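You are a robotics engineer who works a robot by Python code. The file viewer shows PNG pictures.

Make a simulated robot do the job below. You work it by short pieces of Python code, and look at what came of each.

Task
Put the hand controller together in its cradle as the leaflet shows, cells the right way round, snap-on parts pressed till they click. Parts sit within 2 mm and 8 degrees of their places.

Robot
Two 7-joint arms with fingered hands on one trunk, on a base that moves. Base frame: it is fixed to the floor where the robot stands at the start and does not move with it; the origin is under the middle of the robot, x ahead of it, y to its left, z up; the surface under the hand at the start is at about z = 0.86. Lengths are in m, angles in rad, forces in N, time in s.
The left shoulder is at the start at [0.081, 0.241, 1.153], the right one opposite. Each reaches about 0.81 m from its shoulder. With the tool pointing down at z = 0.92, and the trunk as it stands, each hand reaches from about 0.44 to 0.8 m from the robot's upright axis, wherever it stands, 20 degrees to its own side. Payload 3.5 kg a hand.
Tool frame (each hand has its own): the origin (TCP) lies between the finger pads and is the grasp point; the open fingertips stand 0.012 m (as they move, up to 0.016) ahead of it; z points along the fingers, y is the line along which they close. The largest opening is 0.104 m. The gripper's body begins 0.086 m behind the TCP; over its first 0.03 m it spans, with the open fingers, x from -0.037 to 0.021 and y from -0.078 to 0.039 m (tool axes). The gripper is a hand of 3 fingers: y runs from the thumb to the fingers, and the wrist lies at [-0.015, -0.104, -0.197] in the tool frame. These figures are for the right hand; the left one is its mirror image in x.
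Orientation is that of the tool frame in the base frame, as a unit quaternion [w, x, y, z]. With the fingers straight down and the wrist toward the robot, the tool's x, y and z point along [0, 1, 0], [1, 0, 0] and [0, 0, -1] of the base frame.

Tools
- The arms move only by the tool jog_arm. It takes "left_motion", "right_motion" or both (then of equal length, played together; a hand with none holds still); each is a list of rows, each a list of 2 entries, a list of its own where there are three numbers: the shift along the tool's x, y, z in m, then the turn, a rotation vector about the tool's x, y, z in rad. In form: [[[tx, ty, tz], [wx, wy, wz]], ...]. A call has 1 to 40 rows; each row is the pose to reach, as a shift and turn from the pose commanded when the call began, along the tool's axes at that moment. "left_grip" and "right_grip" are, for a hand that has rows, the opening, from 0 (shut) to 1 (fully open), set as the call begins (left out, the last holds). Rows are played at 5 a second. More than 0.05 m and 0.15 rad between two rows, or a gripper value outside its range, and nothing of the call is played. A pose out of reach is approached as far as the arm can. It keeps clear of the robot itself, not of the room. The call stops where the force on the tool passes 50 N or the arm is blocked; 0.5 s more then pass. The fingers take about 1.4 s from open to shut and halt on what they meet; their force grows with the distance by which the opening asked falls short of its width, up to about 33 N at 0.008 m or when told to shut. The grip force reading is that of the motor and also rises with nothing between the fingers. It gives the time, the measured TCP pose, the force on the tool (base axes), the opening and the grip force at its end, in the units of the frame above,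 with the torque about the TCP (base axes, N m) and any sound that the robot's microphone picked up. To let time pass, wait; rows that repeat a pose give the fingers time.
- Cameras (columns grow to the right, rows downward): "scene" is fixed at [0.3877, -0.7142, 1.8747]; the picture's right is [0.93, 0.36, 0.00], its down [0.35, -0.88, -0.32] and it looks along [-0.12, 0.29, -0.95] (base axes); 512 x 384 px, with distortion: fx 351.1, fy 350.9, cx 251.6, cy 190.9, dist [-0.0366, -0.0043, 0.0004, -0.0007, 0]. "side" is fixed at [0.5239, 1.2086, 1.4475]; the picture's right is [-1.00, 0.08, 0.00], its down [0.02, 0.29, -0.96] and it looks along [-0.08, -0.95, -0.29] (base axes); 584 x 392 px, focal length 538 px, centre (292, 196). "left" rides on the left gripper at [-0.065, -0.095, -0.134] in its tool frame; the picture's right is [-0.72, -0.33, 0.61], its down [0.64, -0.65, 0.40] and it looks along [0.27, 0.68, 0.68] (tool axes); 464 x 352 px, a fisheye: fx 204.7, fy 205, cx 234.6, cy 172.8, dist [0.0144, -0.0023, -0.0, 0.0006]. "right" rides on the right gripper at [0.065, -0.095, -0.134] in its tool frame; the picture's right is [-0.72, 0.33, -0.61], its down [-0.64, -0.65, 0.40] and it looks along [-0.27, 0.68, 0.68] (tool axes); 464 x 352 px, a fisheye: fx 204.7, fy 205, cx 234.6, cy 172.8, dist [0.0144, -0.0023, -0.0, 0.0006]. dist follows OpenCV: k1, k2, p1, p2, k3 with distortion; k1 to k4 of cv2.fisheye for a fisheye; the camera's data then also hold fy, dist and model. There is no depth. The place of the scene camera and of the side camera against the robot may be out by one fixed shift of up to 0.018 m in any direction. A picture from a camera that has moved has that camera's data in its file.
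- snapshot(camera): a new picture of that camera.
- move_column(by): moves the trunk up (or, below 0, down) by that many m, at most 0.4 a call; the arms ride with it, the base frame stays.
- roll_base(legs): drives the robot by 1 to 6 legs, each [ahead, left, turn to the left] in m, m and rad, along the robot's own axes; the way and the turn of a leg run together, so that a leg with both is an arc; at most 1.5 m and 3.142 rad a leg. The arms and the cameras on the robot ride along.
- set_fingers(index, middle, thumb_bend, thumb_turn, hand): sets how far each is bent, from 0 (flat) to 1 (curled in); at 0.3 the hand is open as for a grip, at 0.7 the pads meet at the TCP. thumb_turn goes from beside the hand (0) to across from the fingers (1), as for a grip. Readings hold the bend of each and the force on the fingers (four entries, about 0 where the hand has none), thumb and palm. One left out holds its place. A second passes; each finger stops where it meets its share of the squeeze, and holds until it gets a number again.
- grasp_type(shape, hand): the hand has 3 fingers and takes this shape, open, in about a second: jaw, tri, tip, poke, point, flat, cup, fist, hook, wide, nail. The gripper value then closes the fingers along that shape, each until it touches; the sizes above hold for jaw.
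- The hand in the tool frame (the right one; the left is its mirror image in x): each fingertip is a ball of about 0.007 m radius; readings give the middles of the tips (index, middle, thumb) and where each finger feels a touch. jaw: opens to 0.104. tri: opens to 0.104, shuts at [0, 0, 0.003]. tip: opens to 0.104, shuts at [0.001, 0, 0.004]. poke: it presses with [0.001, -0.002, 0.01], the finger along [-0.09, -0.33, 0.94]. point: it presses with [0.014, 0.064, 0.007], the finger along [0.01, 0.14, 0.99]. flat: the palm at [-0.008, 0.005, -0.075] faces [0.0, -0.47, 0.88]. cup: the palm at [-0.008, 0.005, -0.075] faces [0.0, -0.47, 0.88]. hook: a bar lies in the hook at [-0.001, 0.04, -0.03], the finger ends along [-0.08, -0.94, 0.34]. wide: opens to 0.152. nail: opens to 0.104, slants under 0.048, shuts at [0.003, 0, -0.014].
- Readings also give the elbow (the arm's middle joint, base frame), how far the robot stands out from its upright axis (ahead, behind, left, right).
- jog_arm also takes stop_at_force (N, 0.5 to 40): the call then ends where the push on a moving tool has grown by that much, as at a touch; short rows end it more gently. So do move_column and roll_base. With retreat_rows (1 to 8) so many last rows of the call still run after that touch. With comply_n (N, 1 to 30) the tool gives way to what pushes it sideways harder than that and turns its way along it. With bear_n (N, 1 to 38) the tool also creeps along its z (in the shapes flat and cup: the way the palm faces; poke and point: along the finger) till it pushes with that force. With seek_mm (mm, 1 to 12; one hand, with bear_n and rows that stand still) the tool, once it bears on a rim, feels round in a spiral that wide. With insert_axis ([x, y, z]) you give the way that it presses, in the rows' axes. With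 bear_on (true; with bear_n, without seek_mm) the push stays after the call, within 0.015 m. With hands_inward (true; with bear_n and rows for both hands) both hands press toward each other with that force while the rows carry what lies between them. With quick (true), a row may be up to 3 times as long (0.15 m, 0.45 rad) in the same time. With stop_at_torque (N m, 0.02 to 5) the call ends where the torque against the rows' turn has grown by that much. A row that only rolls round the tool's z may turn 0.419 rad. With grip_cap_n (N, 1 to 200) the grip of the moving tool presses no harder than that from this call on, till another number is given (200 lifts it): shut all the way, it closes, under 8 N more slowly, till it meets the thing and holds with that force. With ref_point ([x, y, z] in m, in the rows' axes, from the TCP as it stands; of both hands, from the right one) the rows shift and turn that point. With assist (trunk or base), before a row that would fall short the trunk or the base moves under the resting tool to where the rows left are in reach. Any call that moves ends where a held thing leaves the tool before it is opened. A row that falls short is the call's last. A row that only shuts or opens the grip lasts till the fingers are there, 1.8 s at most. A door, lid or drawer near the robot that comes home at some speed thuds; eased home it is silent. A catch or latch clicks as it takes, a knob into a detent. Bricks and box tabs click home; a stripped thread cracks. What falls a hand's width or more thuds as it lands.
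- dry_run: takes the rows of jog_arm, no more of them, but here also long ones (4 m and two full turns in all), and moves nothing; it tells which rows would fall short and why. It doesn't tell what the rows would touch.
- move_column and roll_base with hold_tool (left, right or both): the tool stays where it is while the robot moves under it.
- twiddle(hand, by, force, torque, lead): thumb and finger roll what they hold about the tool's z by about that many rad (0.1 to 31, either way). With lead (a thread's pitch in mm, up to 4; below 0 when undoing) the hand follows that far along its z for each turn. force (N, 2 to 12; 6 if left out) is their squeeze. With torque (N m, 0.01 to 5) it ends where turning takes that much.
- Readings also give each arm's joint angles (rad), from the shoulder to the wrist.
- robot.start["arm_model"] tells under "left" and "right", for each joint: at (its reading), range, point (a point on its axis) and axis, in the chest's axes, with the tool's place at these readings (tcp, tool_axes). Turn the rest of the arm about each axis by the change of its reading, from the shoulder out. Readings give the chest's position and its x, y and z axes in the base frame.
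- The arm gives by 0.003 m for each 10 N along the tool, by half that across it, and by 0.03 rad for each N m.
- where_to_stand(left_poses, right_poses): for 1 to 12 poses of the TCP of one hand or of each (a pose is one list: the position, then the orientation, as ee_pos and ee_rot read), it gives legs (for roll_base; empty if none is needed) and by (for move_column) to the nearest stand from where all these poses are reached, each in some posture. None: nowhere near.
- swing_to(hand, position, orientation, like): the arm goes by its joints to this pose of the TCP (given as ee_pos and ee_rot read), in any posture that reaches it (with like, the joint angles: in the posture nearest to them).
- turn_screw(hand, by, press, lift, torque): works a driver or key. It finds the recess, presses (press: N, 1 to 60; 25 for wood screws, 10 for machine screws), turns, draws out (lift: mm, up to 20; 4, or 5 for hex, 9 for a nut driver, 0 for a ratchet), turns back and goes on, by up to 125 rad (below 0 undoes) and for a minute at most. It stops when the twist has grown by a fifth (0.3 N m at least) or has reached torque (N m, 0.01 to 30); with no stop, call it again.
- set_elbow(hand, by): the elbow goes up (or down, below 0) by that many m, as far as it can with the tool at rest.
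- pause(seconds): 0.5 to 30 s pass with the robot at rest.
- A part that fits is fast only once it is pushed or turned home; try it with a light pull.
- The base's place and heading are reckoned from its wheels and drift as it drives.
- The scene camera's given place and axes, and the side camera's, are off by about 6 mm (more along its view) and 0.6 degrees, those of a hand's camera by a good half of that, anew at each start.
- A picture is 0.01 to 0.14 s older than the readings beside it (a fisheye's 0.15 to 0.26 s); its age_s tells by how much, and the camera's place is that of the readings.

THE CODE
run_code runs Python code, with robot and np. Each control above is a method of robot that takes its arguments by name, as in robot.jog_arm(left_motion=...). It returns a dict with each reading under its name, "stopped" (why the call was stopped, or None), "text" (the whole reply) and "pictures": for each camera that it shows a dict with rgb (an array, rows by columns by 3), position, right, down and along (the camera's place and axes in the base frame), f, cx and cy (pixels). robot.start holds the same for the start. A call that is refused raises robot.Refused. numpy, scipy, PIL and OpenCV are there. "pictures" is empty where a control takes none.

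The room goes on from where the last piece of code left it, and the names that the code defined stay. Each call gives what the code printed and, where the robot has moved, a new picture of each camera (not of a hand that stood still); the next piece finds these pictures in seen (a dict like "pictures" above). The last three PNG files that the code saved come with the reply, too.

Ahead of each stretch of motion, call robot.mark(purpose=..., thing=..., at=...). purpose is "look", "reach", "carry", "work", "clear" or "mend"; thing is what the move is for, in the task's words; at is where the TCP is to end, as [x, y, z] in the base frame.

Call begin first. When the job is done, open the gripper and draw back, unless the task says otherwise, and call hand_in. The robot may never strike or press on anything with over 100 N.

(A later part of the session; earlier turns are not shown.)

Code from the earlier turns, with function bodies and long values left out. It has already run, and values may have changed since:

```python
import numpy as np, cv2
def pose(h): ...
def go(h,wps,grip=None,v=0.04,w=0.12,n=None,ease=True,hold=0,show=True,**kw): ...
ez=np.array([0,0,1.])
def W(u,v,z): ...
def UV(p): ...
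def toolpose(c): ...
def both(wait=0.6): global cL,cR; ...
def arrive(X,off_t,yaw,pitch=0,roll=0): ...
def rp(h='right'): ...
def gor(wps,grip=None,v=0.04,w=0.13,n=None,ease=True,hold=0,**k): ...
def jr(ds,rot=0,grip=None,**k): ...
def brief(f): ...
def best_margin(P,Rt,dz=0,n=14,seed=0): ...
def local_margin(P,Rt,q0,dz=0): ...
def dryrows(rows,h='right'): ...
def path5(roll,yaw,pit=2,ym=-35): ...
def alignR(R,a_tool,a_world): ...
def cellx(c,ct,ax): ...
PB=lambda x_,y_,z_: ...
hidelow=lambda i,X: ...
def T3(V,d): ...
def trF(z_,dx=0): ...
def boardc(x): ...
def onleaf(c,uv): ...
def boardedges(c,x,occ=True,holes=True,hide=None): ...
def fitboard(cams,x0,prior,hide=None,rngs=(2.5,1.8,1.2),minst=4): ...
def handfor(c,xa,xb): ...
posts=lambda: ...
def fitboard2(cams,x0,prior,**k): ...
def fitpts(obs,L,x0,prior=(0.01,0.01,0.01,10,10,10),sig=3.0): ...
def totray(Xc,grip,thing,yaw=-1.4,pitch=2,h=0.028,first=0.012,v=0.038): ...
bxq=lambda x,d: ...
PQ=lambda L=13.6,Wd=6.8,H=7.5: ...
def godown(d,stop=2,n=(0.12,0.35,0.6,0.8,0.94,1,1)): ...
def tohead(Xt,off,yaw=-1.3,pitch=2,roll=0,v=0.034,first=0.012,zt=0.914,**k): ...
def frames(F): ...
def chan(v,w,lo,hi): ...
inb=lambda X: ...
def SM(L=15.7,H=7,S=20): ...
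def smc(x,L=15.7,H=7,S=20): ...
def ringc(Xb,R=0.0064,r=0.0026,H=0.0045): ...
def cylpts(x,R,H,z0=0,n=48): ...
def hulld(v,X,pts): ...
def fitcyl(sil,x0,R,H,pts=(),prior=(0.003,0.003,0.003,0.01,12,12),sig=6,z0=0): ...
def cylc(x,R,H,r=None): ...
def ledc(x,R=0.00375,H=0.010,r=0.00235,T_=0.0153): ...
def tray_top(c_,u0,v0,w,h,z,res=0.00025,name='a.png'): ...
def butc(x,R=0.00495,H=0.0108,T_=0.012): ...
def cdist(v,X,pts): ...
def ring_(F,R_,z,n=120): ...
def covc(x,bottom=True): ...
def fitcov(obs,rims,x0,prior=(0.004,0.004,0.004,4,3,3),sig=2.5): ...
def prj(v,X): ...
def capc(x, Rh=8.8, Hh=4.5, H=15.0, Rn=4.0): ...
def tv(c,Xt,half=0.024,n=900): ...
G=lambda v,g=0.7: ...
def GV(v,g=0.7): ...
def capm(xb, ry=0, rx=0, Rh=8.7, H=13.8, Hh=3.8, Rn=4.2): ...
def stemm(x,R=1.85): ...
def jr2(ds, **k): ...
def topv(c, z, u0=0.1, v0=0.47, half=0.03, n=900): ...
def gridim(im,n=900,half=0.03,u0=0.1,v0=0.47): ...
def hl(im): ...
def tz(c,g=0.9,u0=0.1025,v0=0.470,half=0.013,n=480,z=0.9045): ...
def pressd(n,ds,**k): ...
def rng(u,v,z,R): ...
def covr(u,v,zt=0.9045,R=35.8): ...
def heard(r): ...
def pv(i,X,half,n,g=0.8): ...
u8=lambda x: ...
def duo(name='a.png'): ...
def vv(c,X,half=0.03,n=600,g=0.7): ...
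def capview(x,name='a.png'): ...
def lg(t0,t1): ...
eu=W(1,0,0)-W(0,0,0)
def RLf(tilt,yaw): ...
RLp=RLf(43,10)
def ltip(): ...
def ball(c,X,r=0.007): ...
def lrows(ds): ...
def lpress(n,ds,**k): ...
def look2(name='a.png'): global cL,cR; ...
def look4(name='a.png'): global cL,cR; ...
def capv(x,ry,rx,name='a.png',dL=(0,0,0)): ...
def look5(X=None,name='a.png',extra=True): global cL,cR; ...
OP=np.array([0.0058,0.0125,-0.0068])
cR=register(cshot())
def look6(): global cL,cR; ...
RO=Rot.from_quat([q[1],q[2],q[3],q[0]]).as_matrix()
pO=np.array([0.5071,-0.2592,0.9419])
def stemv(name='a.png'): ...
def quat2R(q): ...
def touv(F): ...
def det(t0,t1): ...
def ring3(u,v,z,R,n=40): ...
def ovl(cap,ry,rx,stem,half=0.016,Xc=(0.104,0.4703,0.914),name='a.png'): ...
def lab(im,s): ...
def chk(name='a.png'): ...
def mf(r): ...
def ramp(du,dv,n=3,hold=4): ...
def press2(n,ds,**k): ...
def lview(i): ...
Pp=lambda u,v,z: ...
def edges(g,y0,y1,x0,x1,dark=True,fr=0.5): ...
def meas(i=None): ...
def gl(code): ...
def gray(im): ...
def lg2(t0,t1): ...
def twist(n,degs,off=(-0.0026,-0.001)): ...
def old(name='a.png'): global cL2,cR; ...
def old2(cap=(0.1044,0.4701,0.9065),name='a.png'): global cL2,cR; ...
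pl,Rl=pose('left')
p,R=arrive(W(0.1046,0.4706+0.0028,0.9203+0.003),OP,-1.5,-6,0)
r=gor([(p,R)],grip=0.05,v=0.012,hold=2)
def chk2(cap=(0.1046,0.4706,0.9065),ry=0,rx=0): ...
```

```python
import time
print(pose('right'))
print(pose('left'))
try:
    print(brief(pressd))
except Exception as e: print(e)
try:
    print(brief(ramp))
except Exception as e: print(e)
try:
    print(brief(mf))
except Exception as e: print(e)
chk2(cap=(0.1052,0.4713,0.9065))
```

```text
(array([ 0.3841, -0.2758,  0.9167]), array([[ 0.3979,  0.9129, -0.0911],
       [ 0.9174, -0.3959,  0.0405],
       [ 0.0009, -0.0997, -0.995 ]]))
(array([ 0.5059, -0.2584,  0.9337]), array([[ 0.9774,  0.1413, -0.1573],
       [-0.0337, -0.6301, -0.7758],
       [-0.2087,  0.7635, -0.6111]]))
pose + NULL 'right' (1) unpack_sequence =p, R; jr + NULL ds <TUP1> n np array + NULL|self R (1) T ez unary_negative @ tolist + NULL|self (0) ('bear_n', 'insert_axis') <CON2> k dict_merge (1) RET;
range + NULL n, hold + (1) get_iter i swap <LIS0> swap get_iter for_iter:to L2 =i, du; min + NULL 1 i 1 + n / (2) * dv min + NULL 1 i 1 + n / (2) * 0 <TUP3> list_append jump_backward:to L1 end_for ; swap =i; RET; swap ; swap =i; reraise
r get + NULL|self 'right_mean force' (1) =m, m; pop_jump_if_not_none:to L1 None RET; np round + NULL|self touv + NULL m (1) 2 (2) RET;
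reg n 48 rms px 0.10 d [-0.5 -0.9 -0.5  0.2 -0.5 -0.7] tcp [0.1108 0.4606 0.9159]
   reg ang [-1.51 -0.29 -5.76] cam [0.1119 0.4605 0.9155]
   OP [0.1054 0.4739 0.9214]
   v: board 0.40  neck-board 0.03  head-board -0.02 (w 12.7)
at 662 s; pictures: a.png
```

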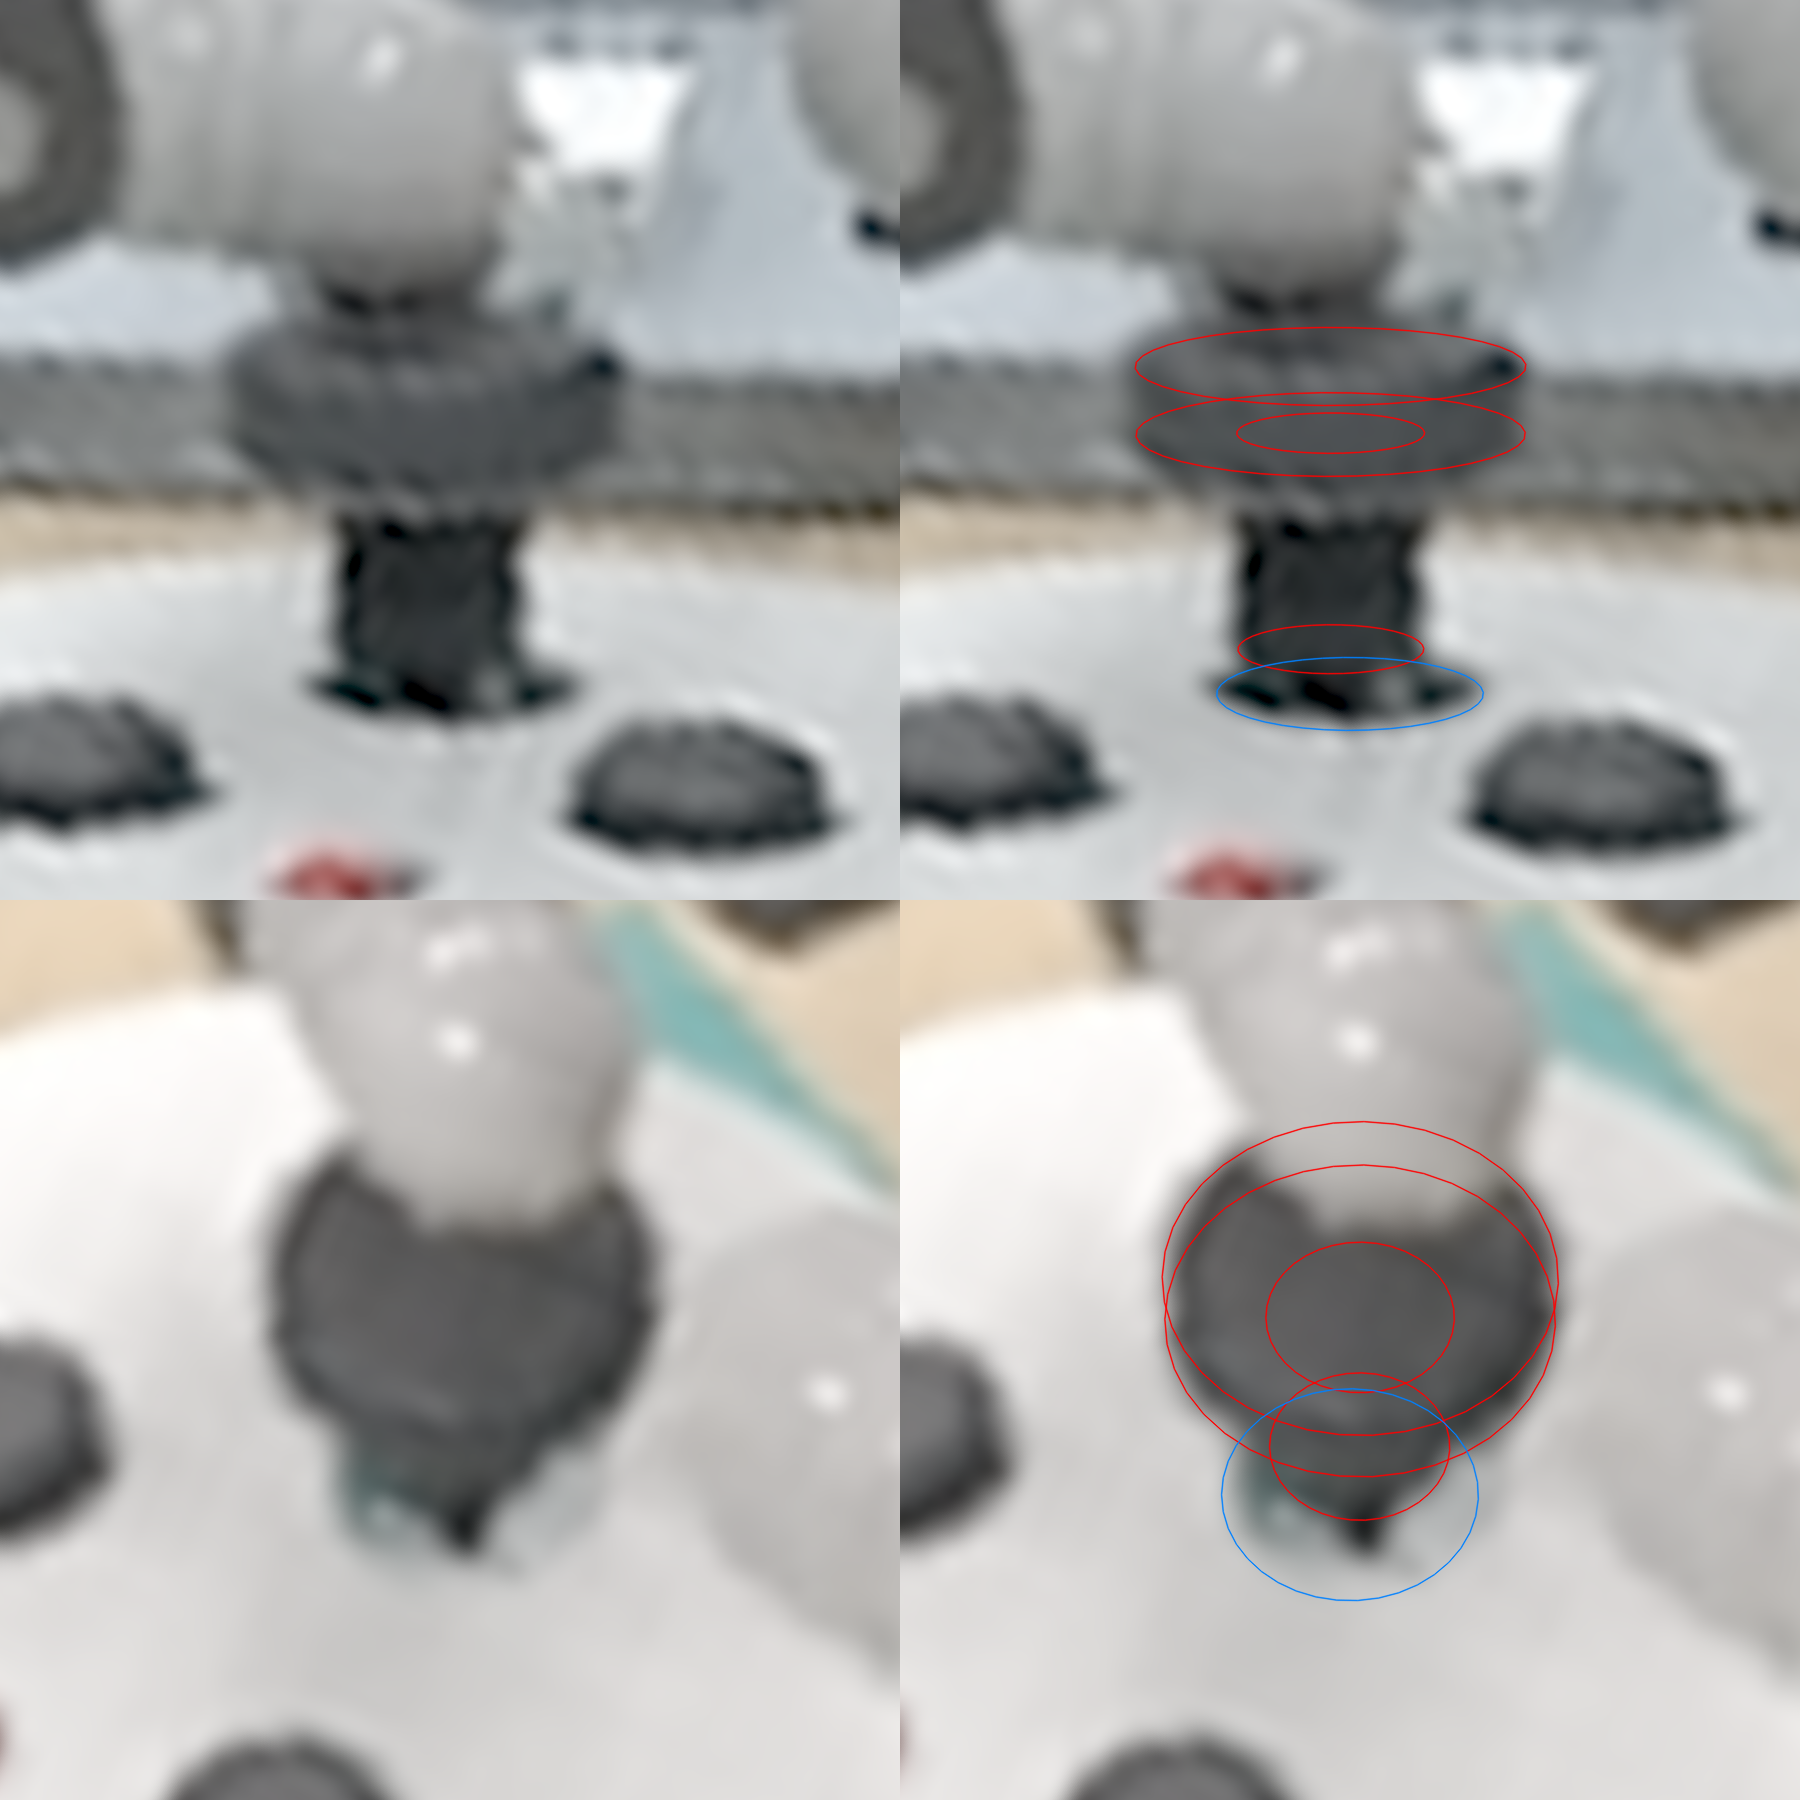

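```python
lg(525,552)
print('----')
lg(585,600)
print('----')
lg(650,663)
```

```text
525.7 [0.1112 0.4668 0.9112] [ 0.  -0.2 -0.1] nail 0.0258 [0.0, 0.0, 0.0, 0.0, 0.0] 
528.1 [0.1096 0.4671 0.9124] [ 1.4 -1.1  1.7] nail 0.0068 [3.3, 0.1, 0.1, 0.0, 1.2] 
530.3 [0.1116 0.4659 0.9077] [-1.  -0.5  0.2] nail 0.0268 [0.1, 0.0, 0.0, 0.1, 0.0] 
532.4 [0.1097 0.4675 0.9088] [-2.2  0.2  1.3] nail 0.0125 [3.8, 0.0, 0.1, 0.0, 5.7] 
534.0 [0.1072 0.4701 0.9079] [-0.7  0.6  1.5] nail 0.0117 [4.3, 0.1, 0.0, 0.1, 6.4] heard: snap
536.6 [0.1067 0.4669 0.9219] [0.4 0.4 0.6] nail 0.0243 [0.0, 0.0, 0.0, 0.0, 0.0] 
538.6 [0.1102 0.4584 0.9188] [ 0.3  0.2 -0.5] nail 0.0053 [0.0, 0.1, 0.1, 0.1, 0.0] 
539.2 [0.1096 0.458  0.9156] [-0.5  0.6  0.6] nail 0.0056 [0.1, 0.1, 0.0, 0.0, 0.1] 
541.1 [0.1093 0.4579 0.9145] [1.7 0.4 6.6] nail 0.0058 [6.4, 0.1, 0.1, 0.0, 0.1] 
542.9 [0.11   0.4582 0.9109] [ 2.1 -1.1 11.8] nail 0.0066 [11.8, 0.0, 0.0, 0.0, 0.0] 
544.7 [0.1102 0.4585 0.9135] [0.2 0.4 1.7] nail 0.0064 [2.5, 0.0, 0.0, 0.0, 0.0] 
546.7 [0.1094 0.4565 0.9124] [-0.4  0.   1.6] nail 0.0071 [1.7, 0.0, 0.0, 0.0, 0.1] 
548.6 [0.1098 0.4572 0.9122] [-0.7 -1.1  9.5] nail 0.0062 [9.1, 0.0, 0.0, 0.0, 0.1] heard: snap
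550.2 [0.1096 0.4566 0.9262] [-0.6  0.4  0.5] nail 0.0072 [0.0, 0.0, 0.0, 0.0, 0.0] heard: pop
----
587.2 [0.107  0.4676 0.9219] [ 0.8 -0.3 -0.6] nail 0.0249 [0.1, 0.0, 0.1, 0.0, 0.0] 
588.9 [0.1104 0.4572 0.9187] [ 0.2 -0.9  0.6] nail 0.0061 [0.0, 0.0, 0.0, 0.0, 0.0] 
590.9 [0.1088 0.4564 0.9162] [-0.2 -0.1  0.2] nail 0.0051 [1.0, 0.0, 0.0, 0.1, 0.0] 
592.6 [0.1091 0.4568 0.914 ] [0.2 0.3 7. ] nail 0.0053 [7.9, 0.0, 0.0, 0.0, 0.0] 
594.5 [0.1084 0.4569 0.9138] [-1.5 -0.6 10.2] nail 0.0054 [10.4, 0.0, 0.0, 0.0, 0.0] heard: snap, pop
596.2 [0.11   0.4551 0.914 ] [-0.3  1.   1.7] nail 0.006 [1.4, 0.1, 0.0, 0.0, 0.1] 
598.5 [0.1112 0.4618 0.9147] [-0.4  0.   3.6] nail 0.0055 [3.4, 0.0, 0.0, 0.0, 0.0] 
----
651.9 [0.1076 0.4753 0.909 ] [-0.1 -0.5  0.2] nail 0.0118 [6.4, 0.0, 0.1, 0.1, 6.7] heard: pop
653.2 [0.106  0.4711 0.9071] [ 1.3 -0.2 -0.6] nail 0.0118 [6.5, 0.0, 0.1, 0.1, 6.5] 
655.3 [0.1073 0.4718 0.9063] [ 0.  -0.3  0.8] nail 0.0118 [6.3, 0.1, 0.1, 0.0, 6.5] 
656.6 [0.1059 0.4713 0.9041] [0.2 0.8 1.5] nail 0.0119 [7.1, 0.0, 0.0, 0.0, 6.7] 
658.1 [0.1074 0.4706 0.9018] [-0.2  0.7  4.4] nail 0.012 [7.5, 0.0, 0.0, 0.0, 7.8] heard: snap
658.8 [0.1068 0.4705 0.904 ] [-0.7  0.6  2.2] nail 0.0118 [6.8, 0.0, 0.1, 0.1, 7.4] 
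661.2 [0.107  0.4676 0.9233] [-0.5  0.5  0.9] nail 0.0273 [0.0, 0.0, 0.1, 0.0, 0.1] 
662.3 [0.111  0.4596 0.9167] [ 0.7 -0.7 -0.5] nail 0.0099 [0.0, 0.1, 0.0, 0.0, 0.0]
at 662 s; pictures: none, as the robot has not moved
```

```python
robot.mark(purpose="work", thing="stick cap", at=[float(x) for x in W(0.1105,0.459,0.912)])
r=pressd(2.5,ramp(0,-0.0003,2,3)); print(heard(r), mf(r), r.get('right_opening'))
chk2(cap=(0.1052,0.4713,0.9065))
lg(660,700)
```

```text
t 663.5 uvz [0.1099 0.4607 0.9134] ang [-1.6 -0.3 -5.5] F [-0.4  0.4  3.4] open 0.0073 ff 3.0 0.0 0.1 
[] [0.55 0.07 1.51] 0.0073
reg n 49 rms px 0.11 d [ 0.   0.2  0.4 -1.1  0.6 -0.8] tcp [0.1107 0.461  0.9136]
   reg ang [-1.49 -0.35 -5.63] cam [0.1103 0.461  0.9138]
   OP [0.1053 0.4742 0.9191]
   v: board 0.44  neck-board 0.05  head-board 0.39 (w 11.6)
661.2 [0.107  0.4676 0.9233] [-0.5  0.5  0.9] nail 0.0273 [0.0, 0.0, 0.1, 0.0, 0.1] 
662.3 [0.111  0.4596 0.9167] [ 0.7 -0.7 -0.5] nail 0.0099 [0.0, 0.1, 0.0, 0.0, 0.0] 
663.5 [0.1099 0.4607 0.9134] [0.5 0.2 3.4] nail 0.0073 [3.0, 0.0, 0.0, 0.1, 0.1]
at 664 s; pictures: scene, right, side, a.png
```

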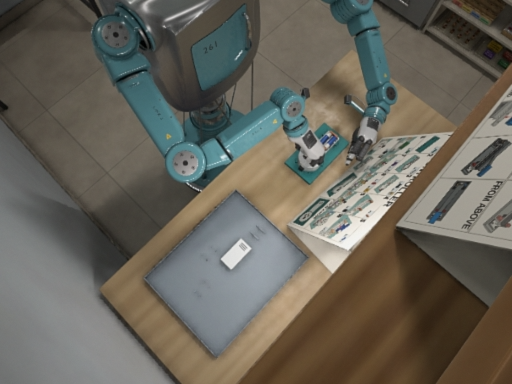

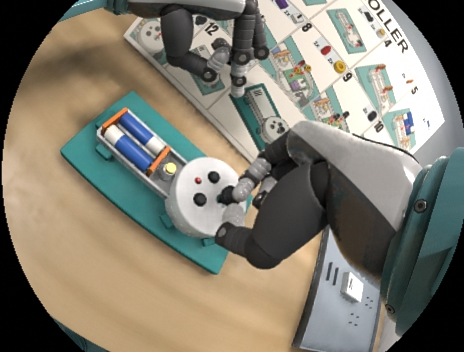

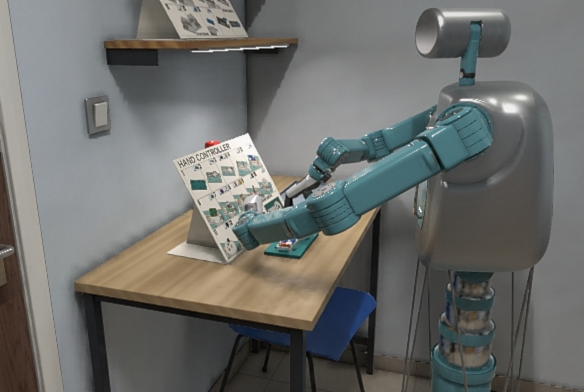

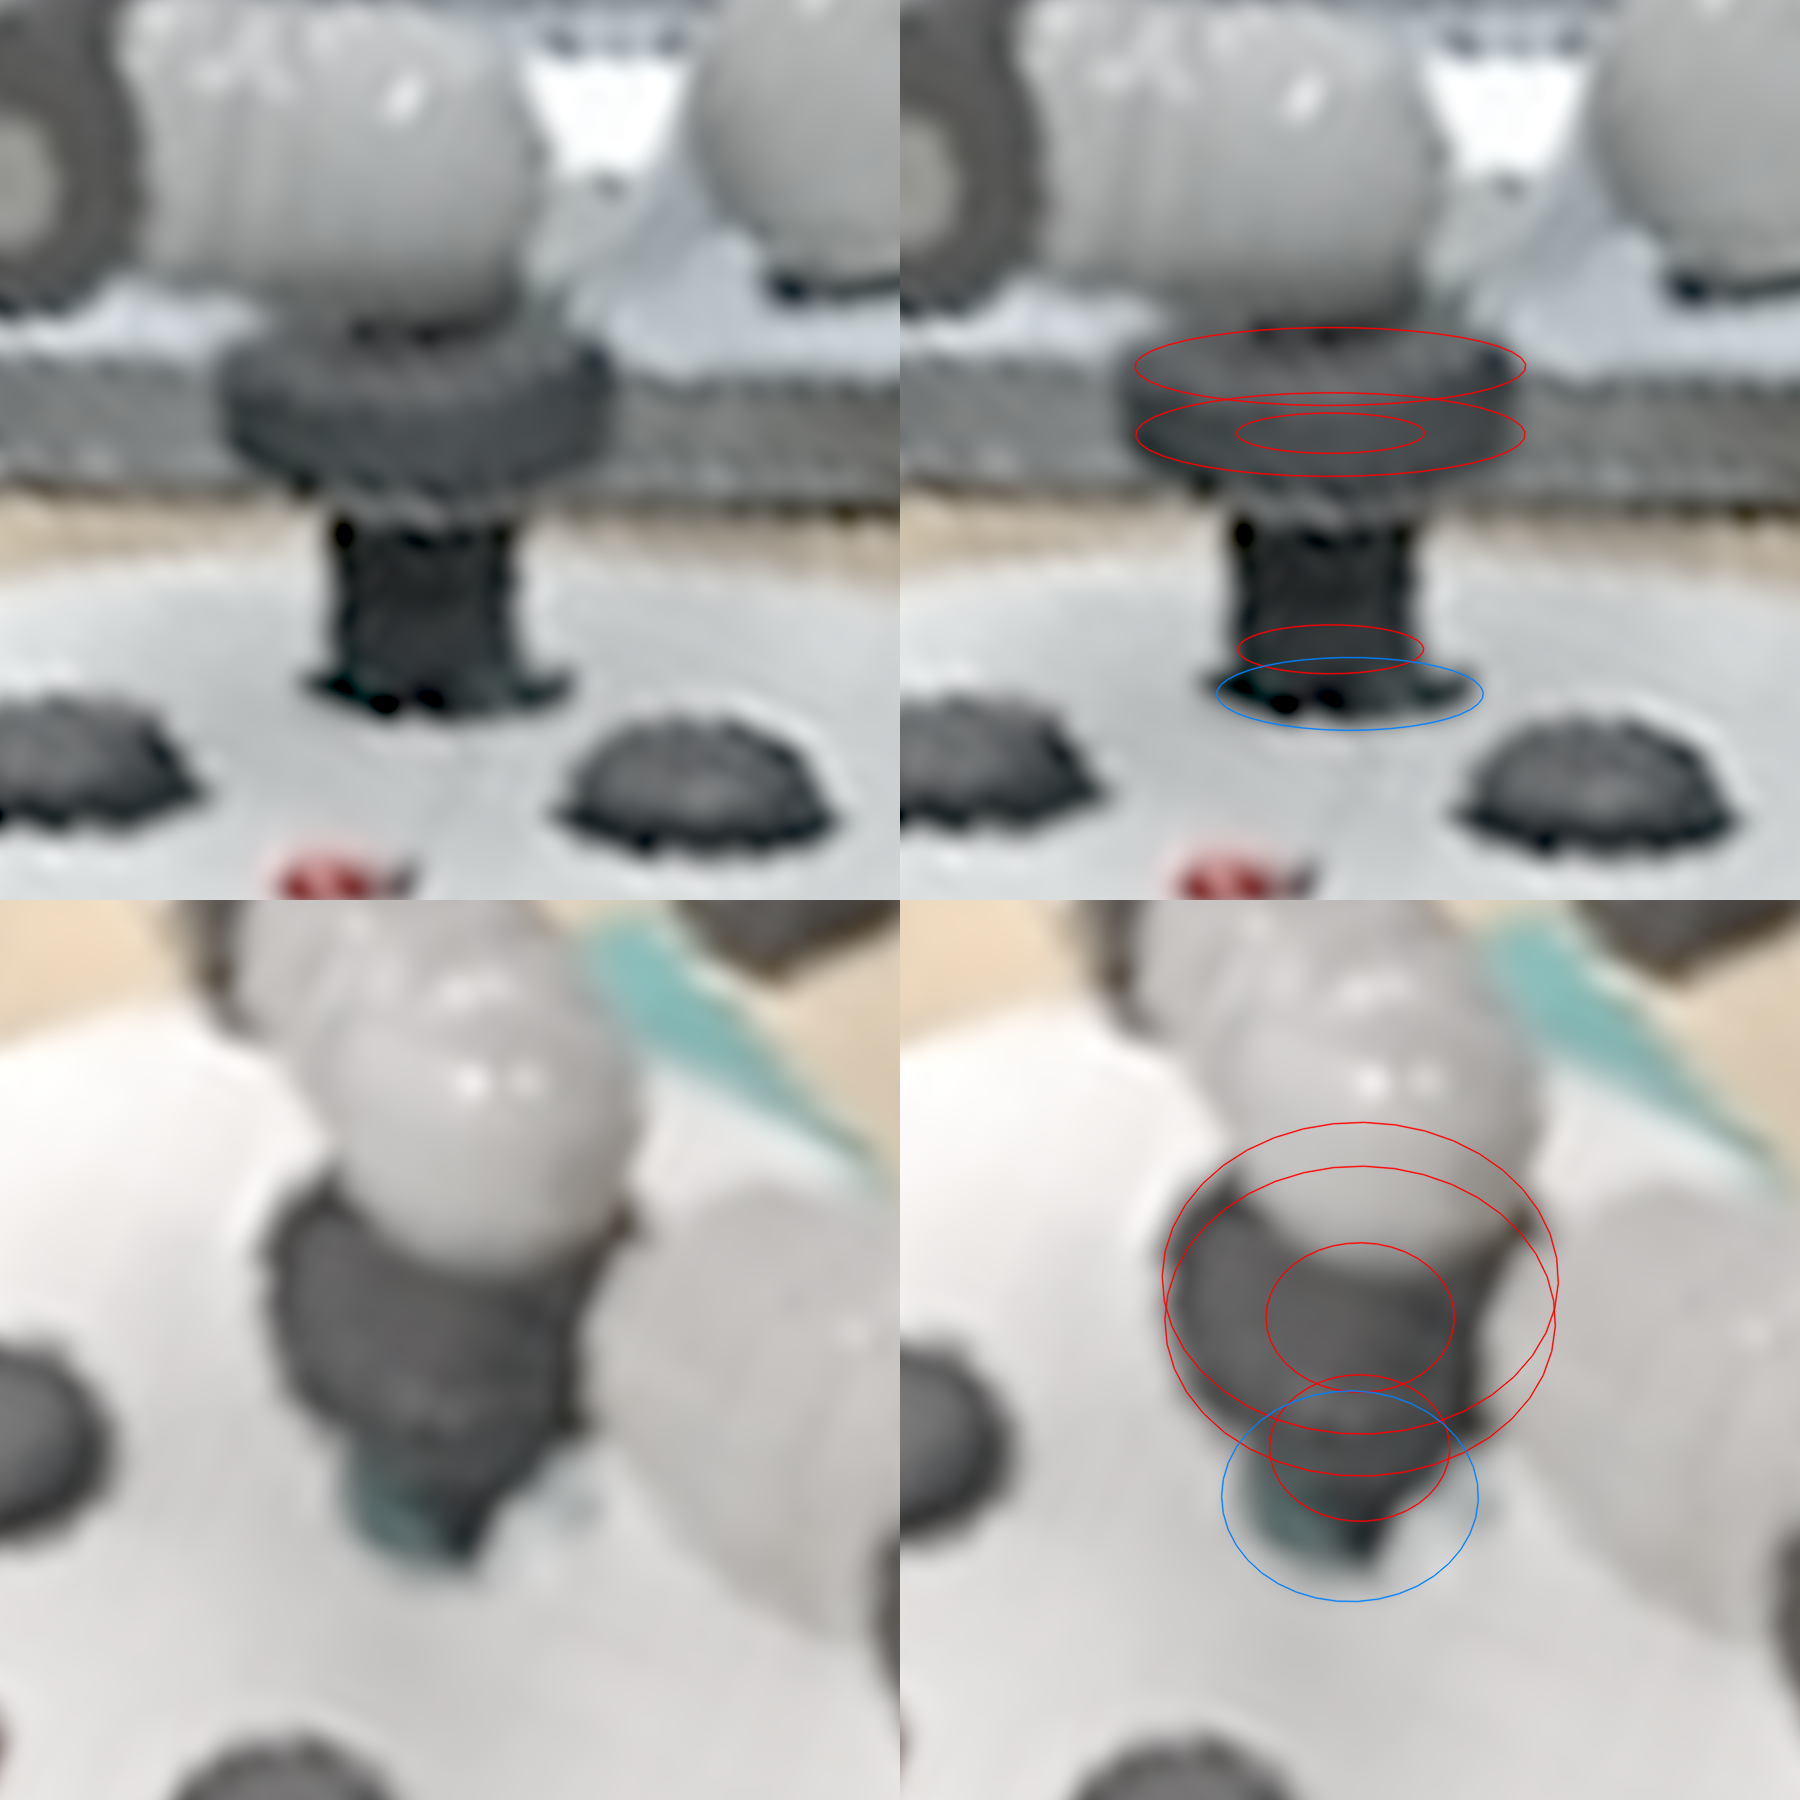

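```python
r=pressd(11,ramp(0,0.0006,3,3)); print(heard(r), mf(r), r.get('right_opening'))
chk2(cap=(0.1052,0.4713,0.9053))
lg(663,700)
```

```text
t 665.3 uvz [0.1105 0.463  0.9112] ang [-1.5 -0.5 -5.1] F [0.6 1.3 9.5] open 0.0063 ff 9.4 0.0 0.1 
[] [0.79 0.98 8.4 ] 0.0063
reg n 49 rms px 0.15 d [-0.5 -1.2  0.7 -0.5 -0.9 -1.3] tcp [0.1103 0.4629 0.91  ]
   reg ang [-1.47 -0.55 -5.13] cam [0.1112 0.4619 0.9105]
   OP [0.1049 0.4761 0.9157]
   v: board 0.50  neck-board -0.27  head-board 0.52 (w 17.7)
663.5 [0.1099 0.4607 0.9134] [0.5 0.2 3.4] nail 0.0073 [3.0, 0.0, 0.0, 0.1, 0.1] 
665.3 [0.1105 0.463  0.9112] [ 1.  -1.   9.5] nail 0.0063 [9.4, 0.0, 0.0, 0.0, 0.1]
at 665 s; pictures: scene, right, side, a.png
```

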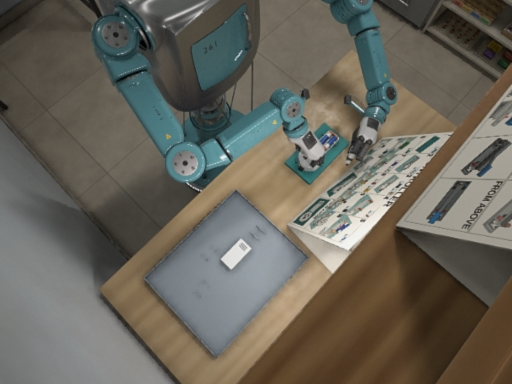

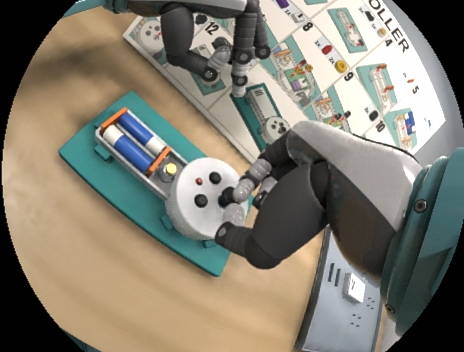

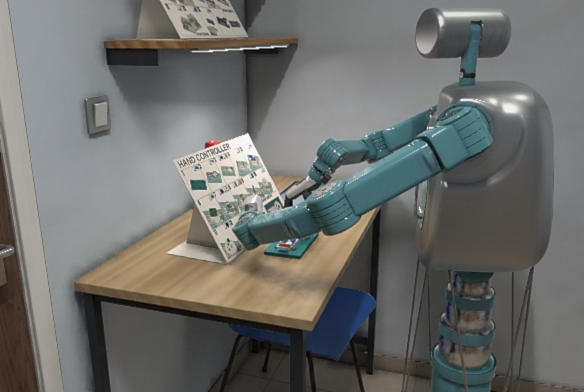

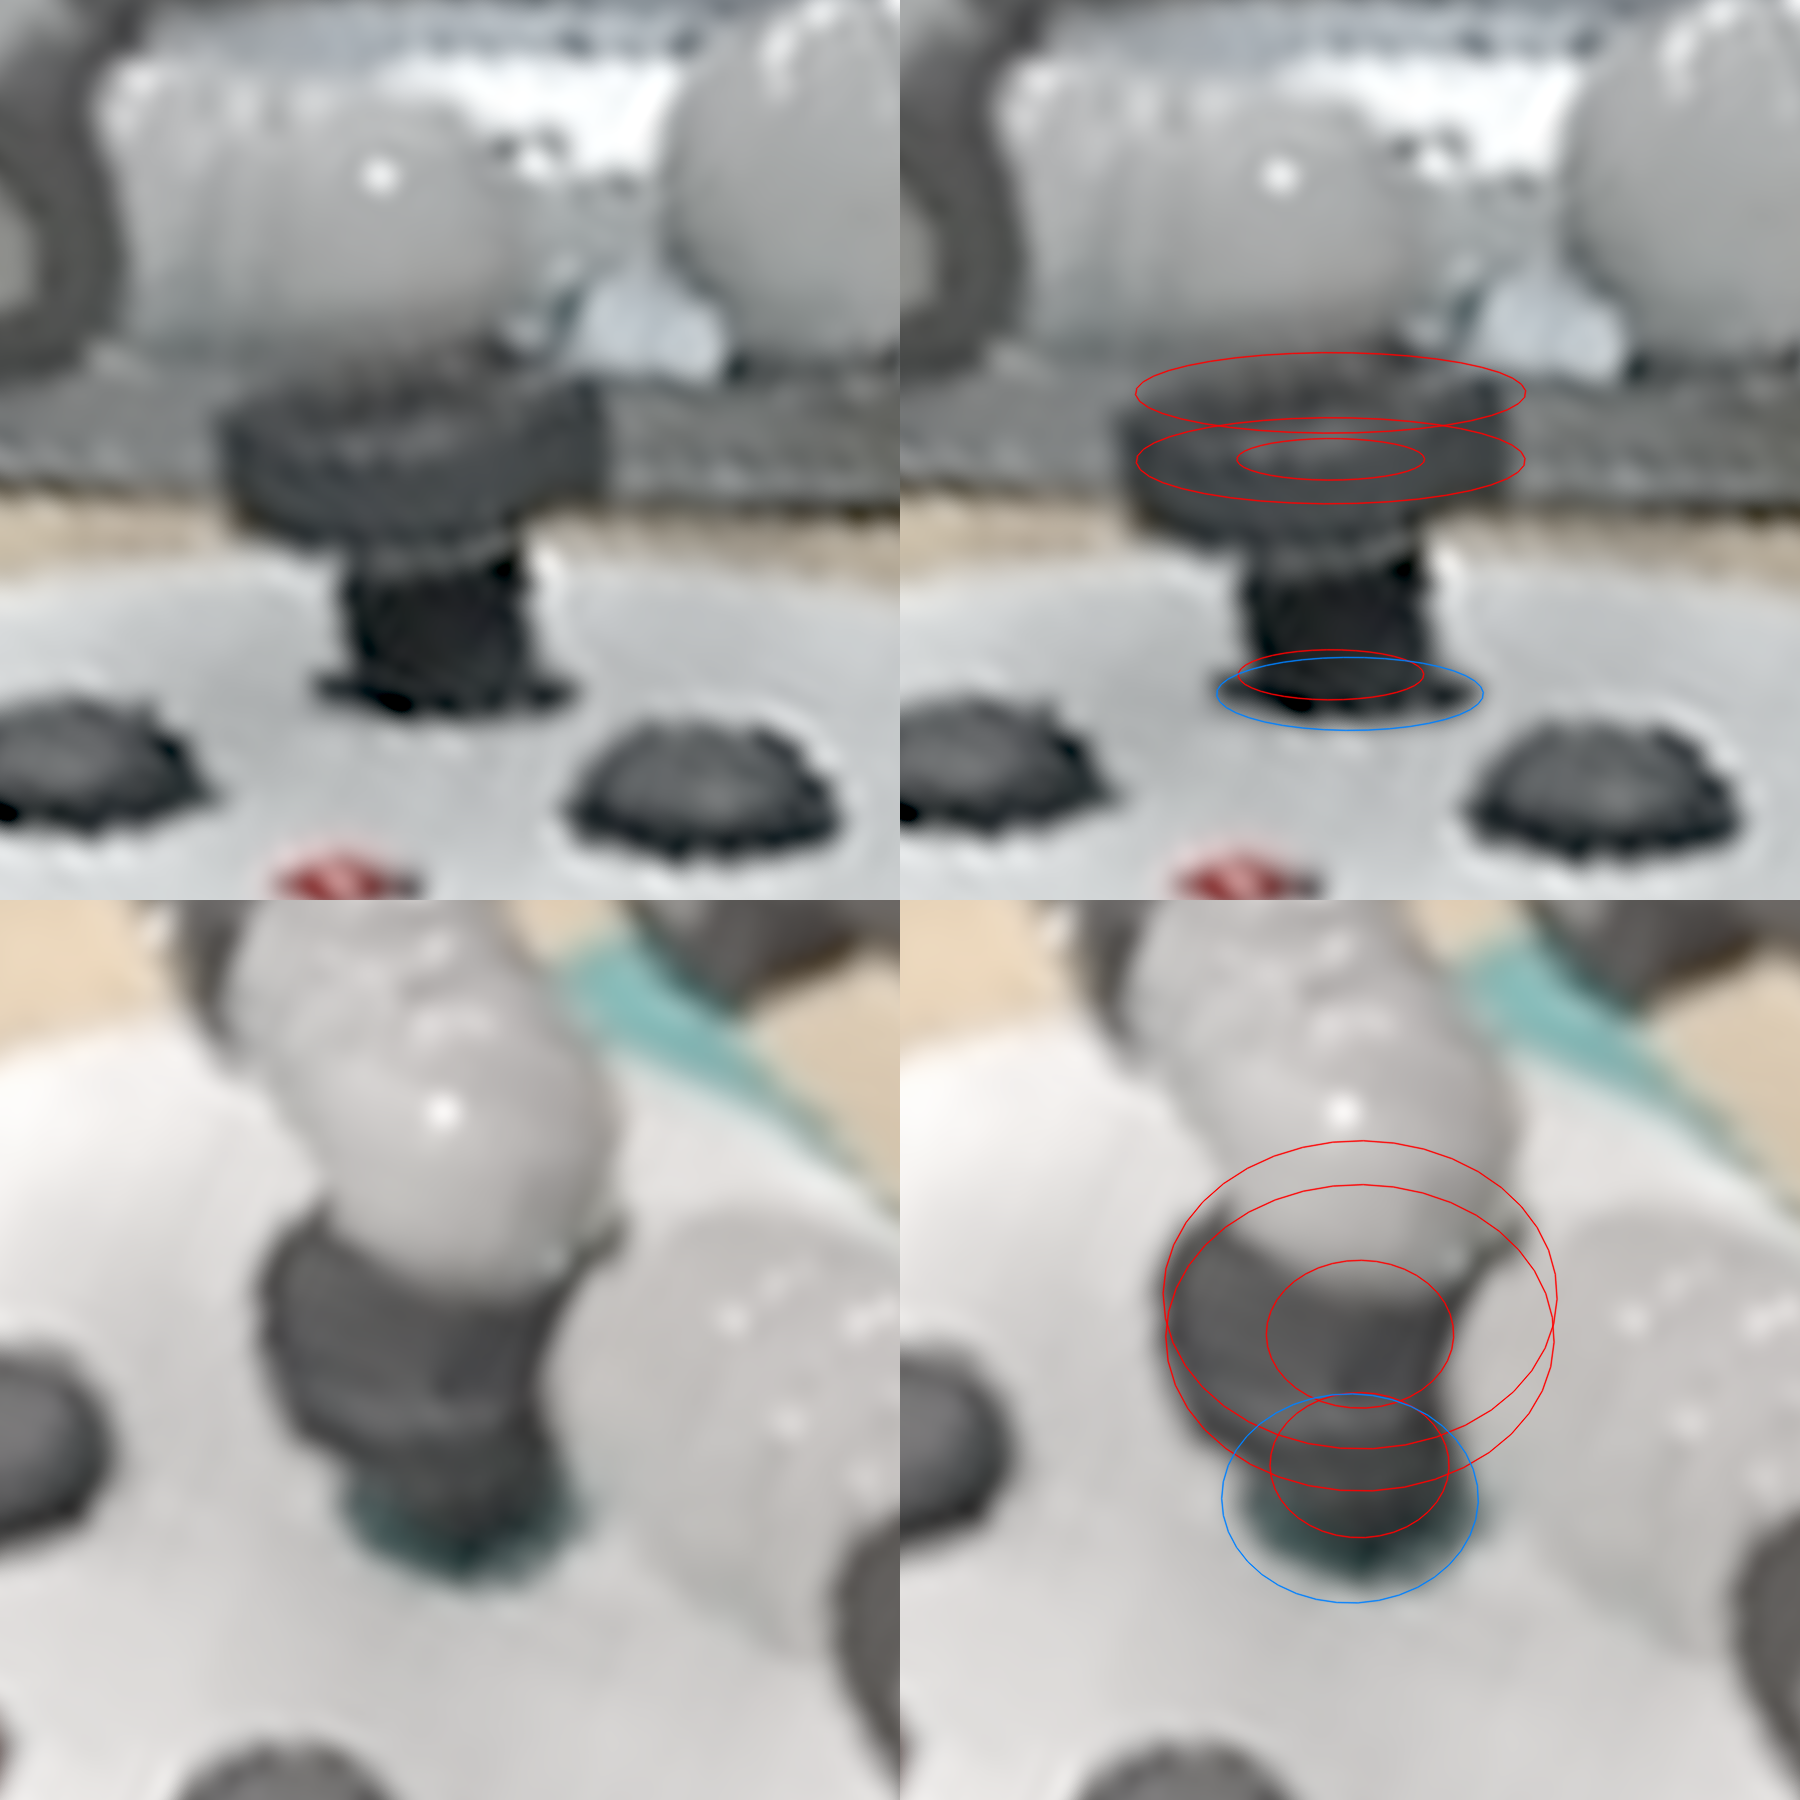

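```python
ds=[(0,-0.0004,0),(0,-0.0008,0),(0,-0.0012,0),(0,-0.0018,0),(0,-0.0024,0),(0,-0.0028,0)]+[(0,-0.0028,0)]*3
r=pressd(1.8,ds); print(heard(r), mf(r), r.get('right_opening'))
chk2(cap=(0.1052,0.4713,0.9053))
lg(665,700)
```

```text
t 667.4 uvz [0.1096 0.4584 0.913 ] ang [-1.6 -0.2 -5.7] F [-0.2  0.8  2.2] open 0.007 ff 1.0 0.0 0.0 
[] [0.   0.55 1.42] 0.007
reg n 51 rms px 0.14 d [ 0.3  0.3 -0.2  0.7  0.  -0.3] tcp [0.1105 0.4582 0.913 ]
   reg ang [-1.54 -0.3  -5.72] cam [0.1102 0.4583 0.9127]
   OP [0.1051 0.4714 0.9185]
   v: board -0.52  neck-board -0.71  head-board -0.44 (w 17.1)
665.3 [0.1105 0.463  0.9112] [ 1.  -1.   9.5] nail 0.0063 [9.4, 0.0, 0.0, 0.0, 0.1] 
667.4 [0.1096 0.4584 0.913 ] [ 0.8 -0.1  2.2] nail 0.007 [1.0, 0.0, 0.1, 0.0, 0.0]
at 668 s; pictures: scene, right, side, a.png
```

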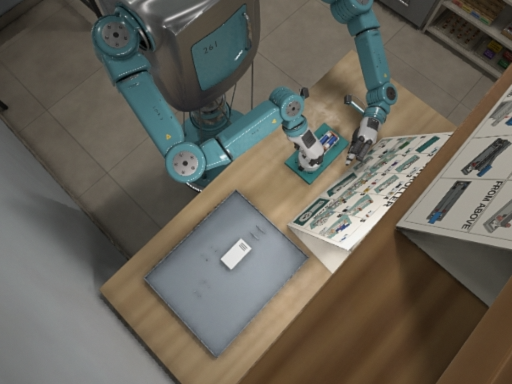

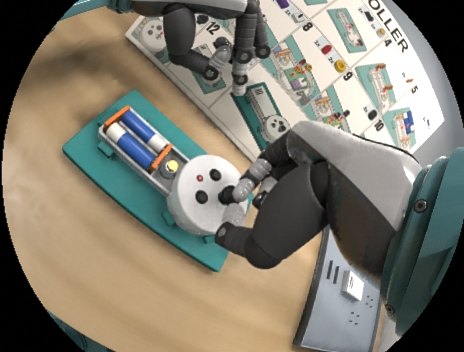

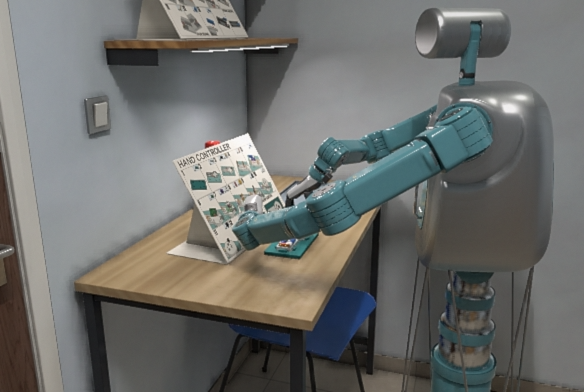

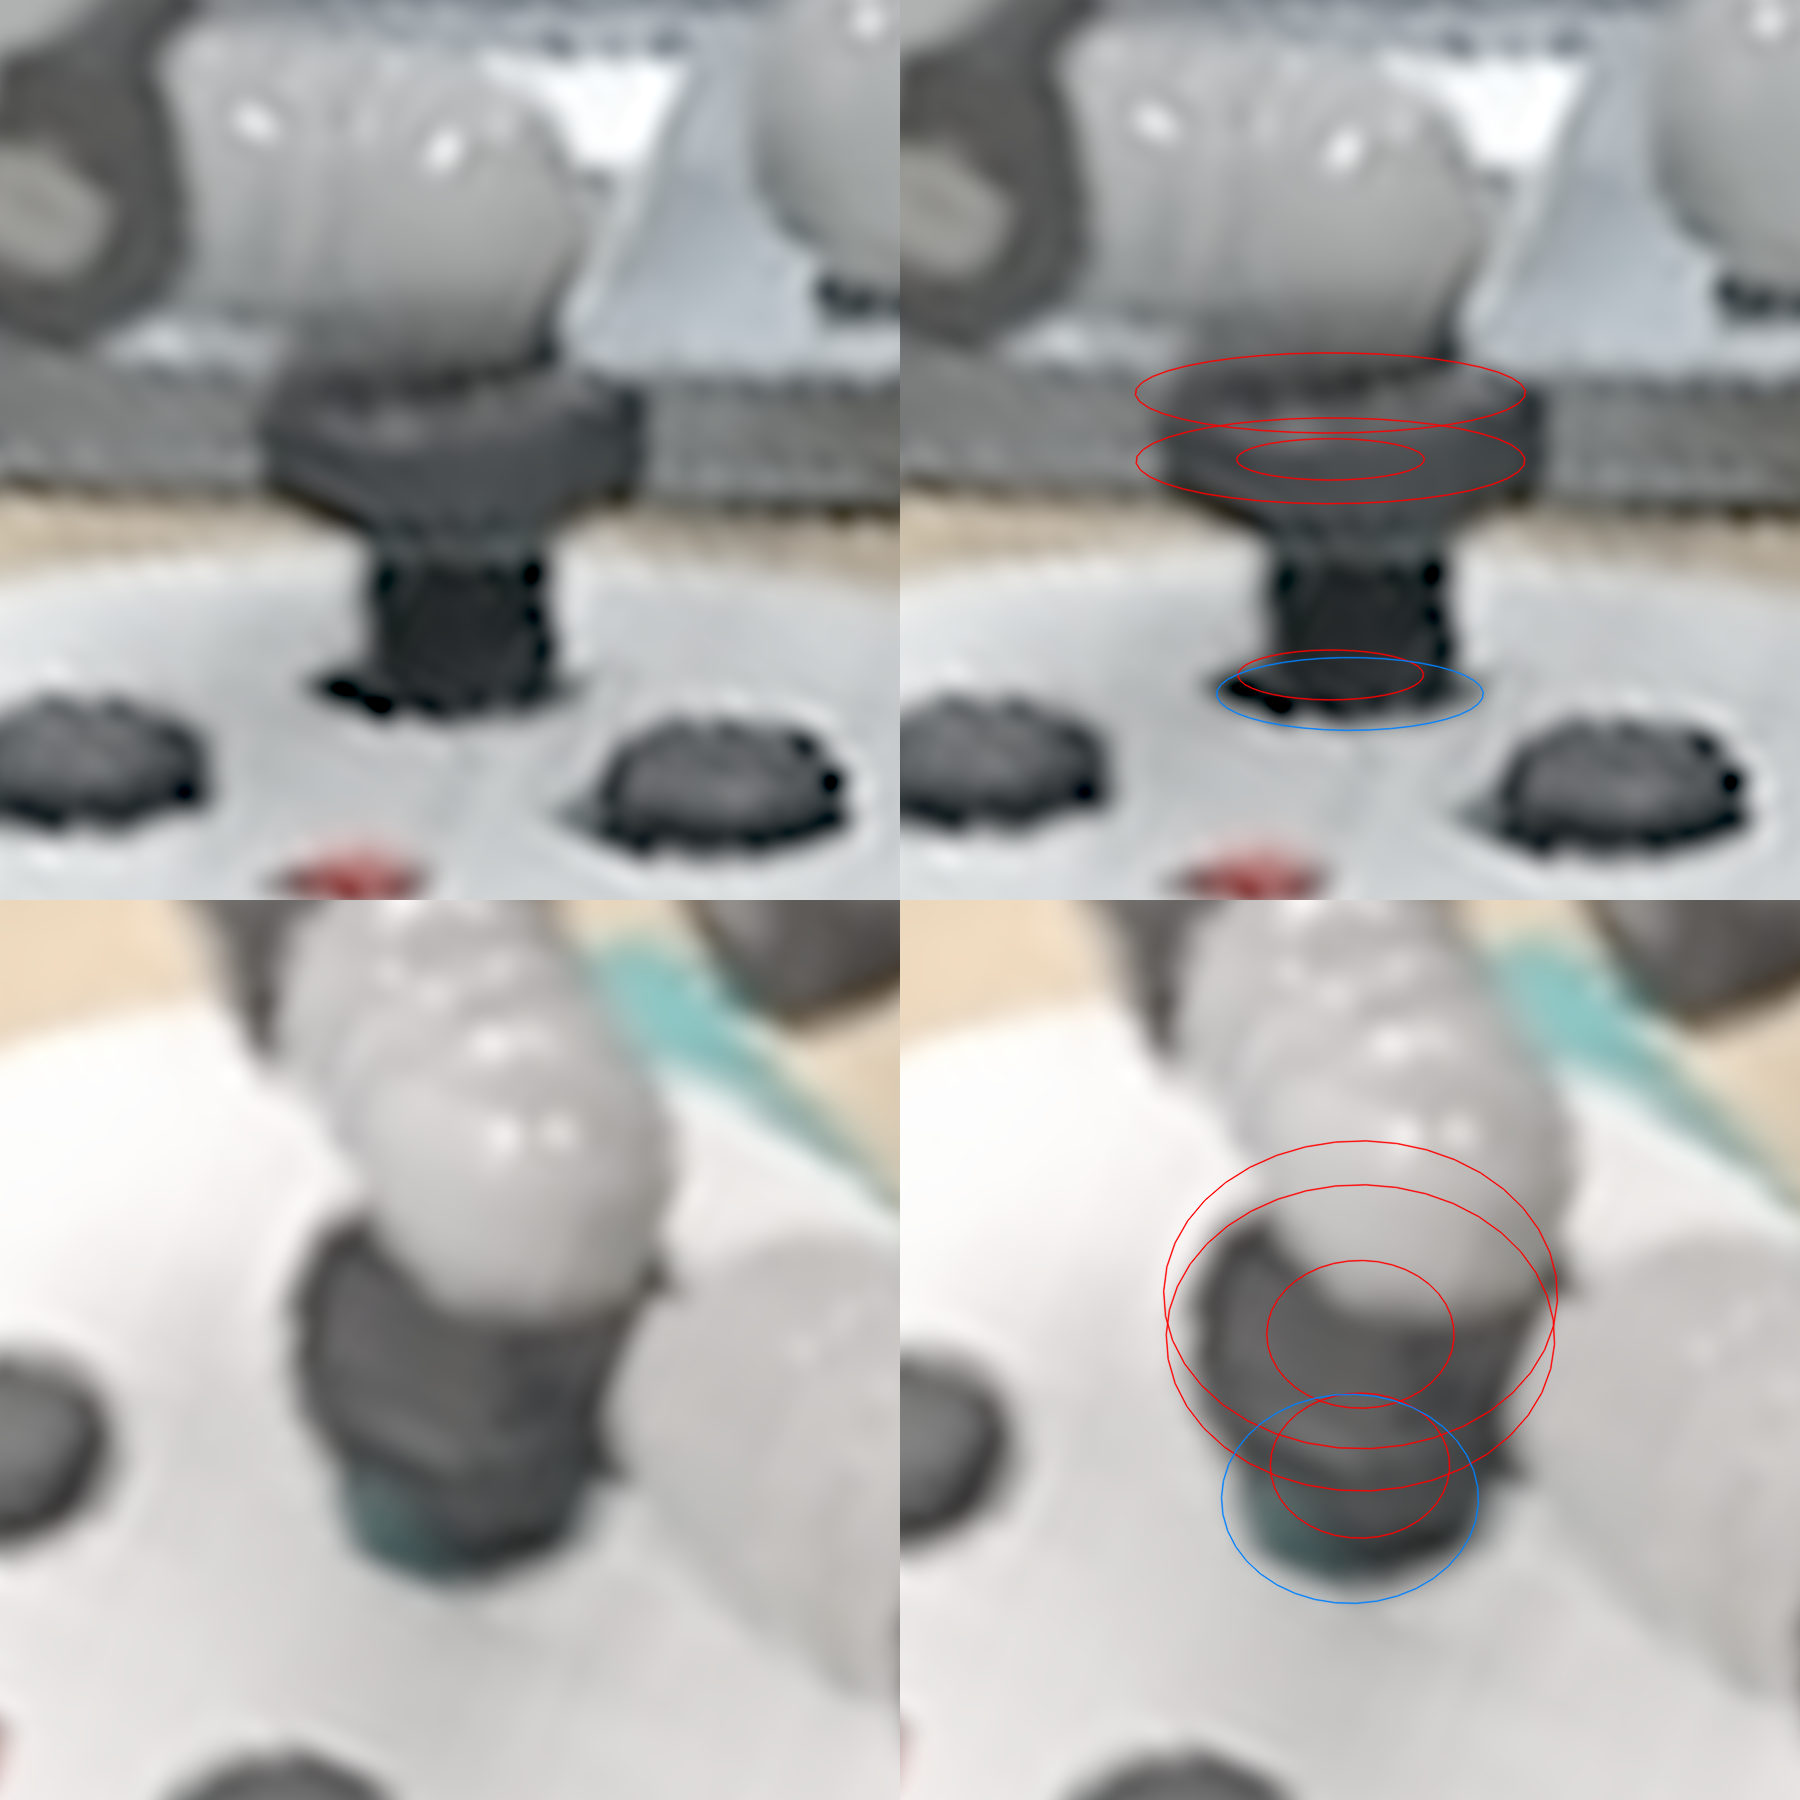

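```python
ds=[(0,-0.0006,0),(0,-0.0012,0),(0,-0.0018,0)]+[(0,-0.0018,0)]*3
r=pressd(2.2,ds); print(heard(r), mf(r), r.get('right_opening'))
chk2(cap=(0.1052,0.4698,0.9053))
lg(667,700)
```

```text
t 669.1 uvz [0.1115 0.4561 0.9122] ang [-1.5 -0.2 -5.6] F [1.1 0.8 3.3] open 0.0062 ff 3.2 0.1 0.0 
[] [0.25 0.66 2.24] 0.0062
reg n 51 rms px 0.12 d [-0.6  0.3  1.  -1.2  1.  -1. ] tcp [0.1106 0.4568 0.9121]
   reg ang [-1.47 -0.34 -5.66] cam [0.1104 0.4568 0.9132]
   OP [0.1052 0.4701 0.9176]
   v: board -0.42  neck-board -0.89  head-board -1.19 (w 17.6)
667.4 [0.1096 0.4584 0.913 ] [ 0.8 -0.1  2.2] nail 0.007 [1.0, 0.0, 0.1, 0.0, 0.0] 
669.1 [0.1115 0.4561 0.9122] [ 0.3 -1.3  3.3] nail 0.0062 [3.2, 0.1, 0.1, 0.1, 0.0]
at 669 s; pictures: scene, side, a.png
```

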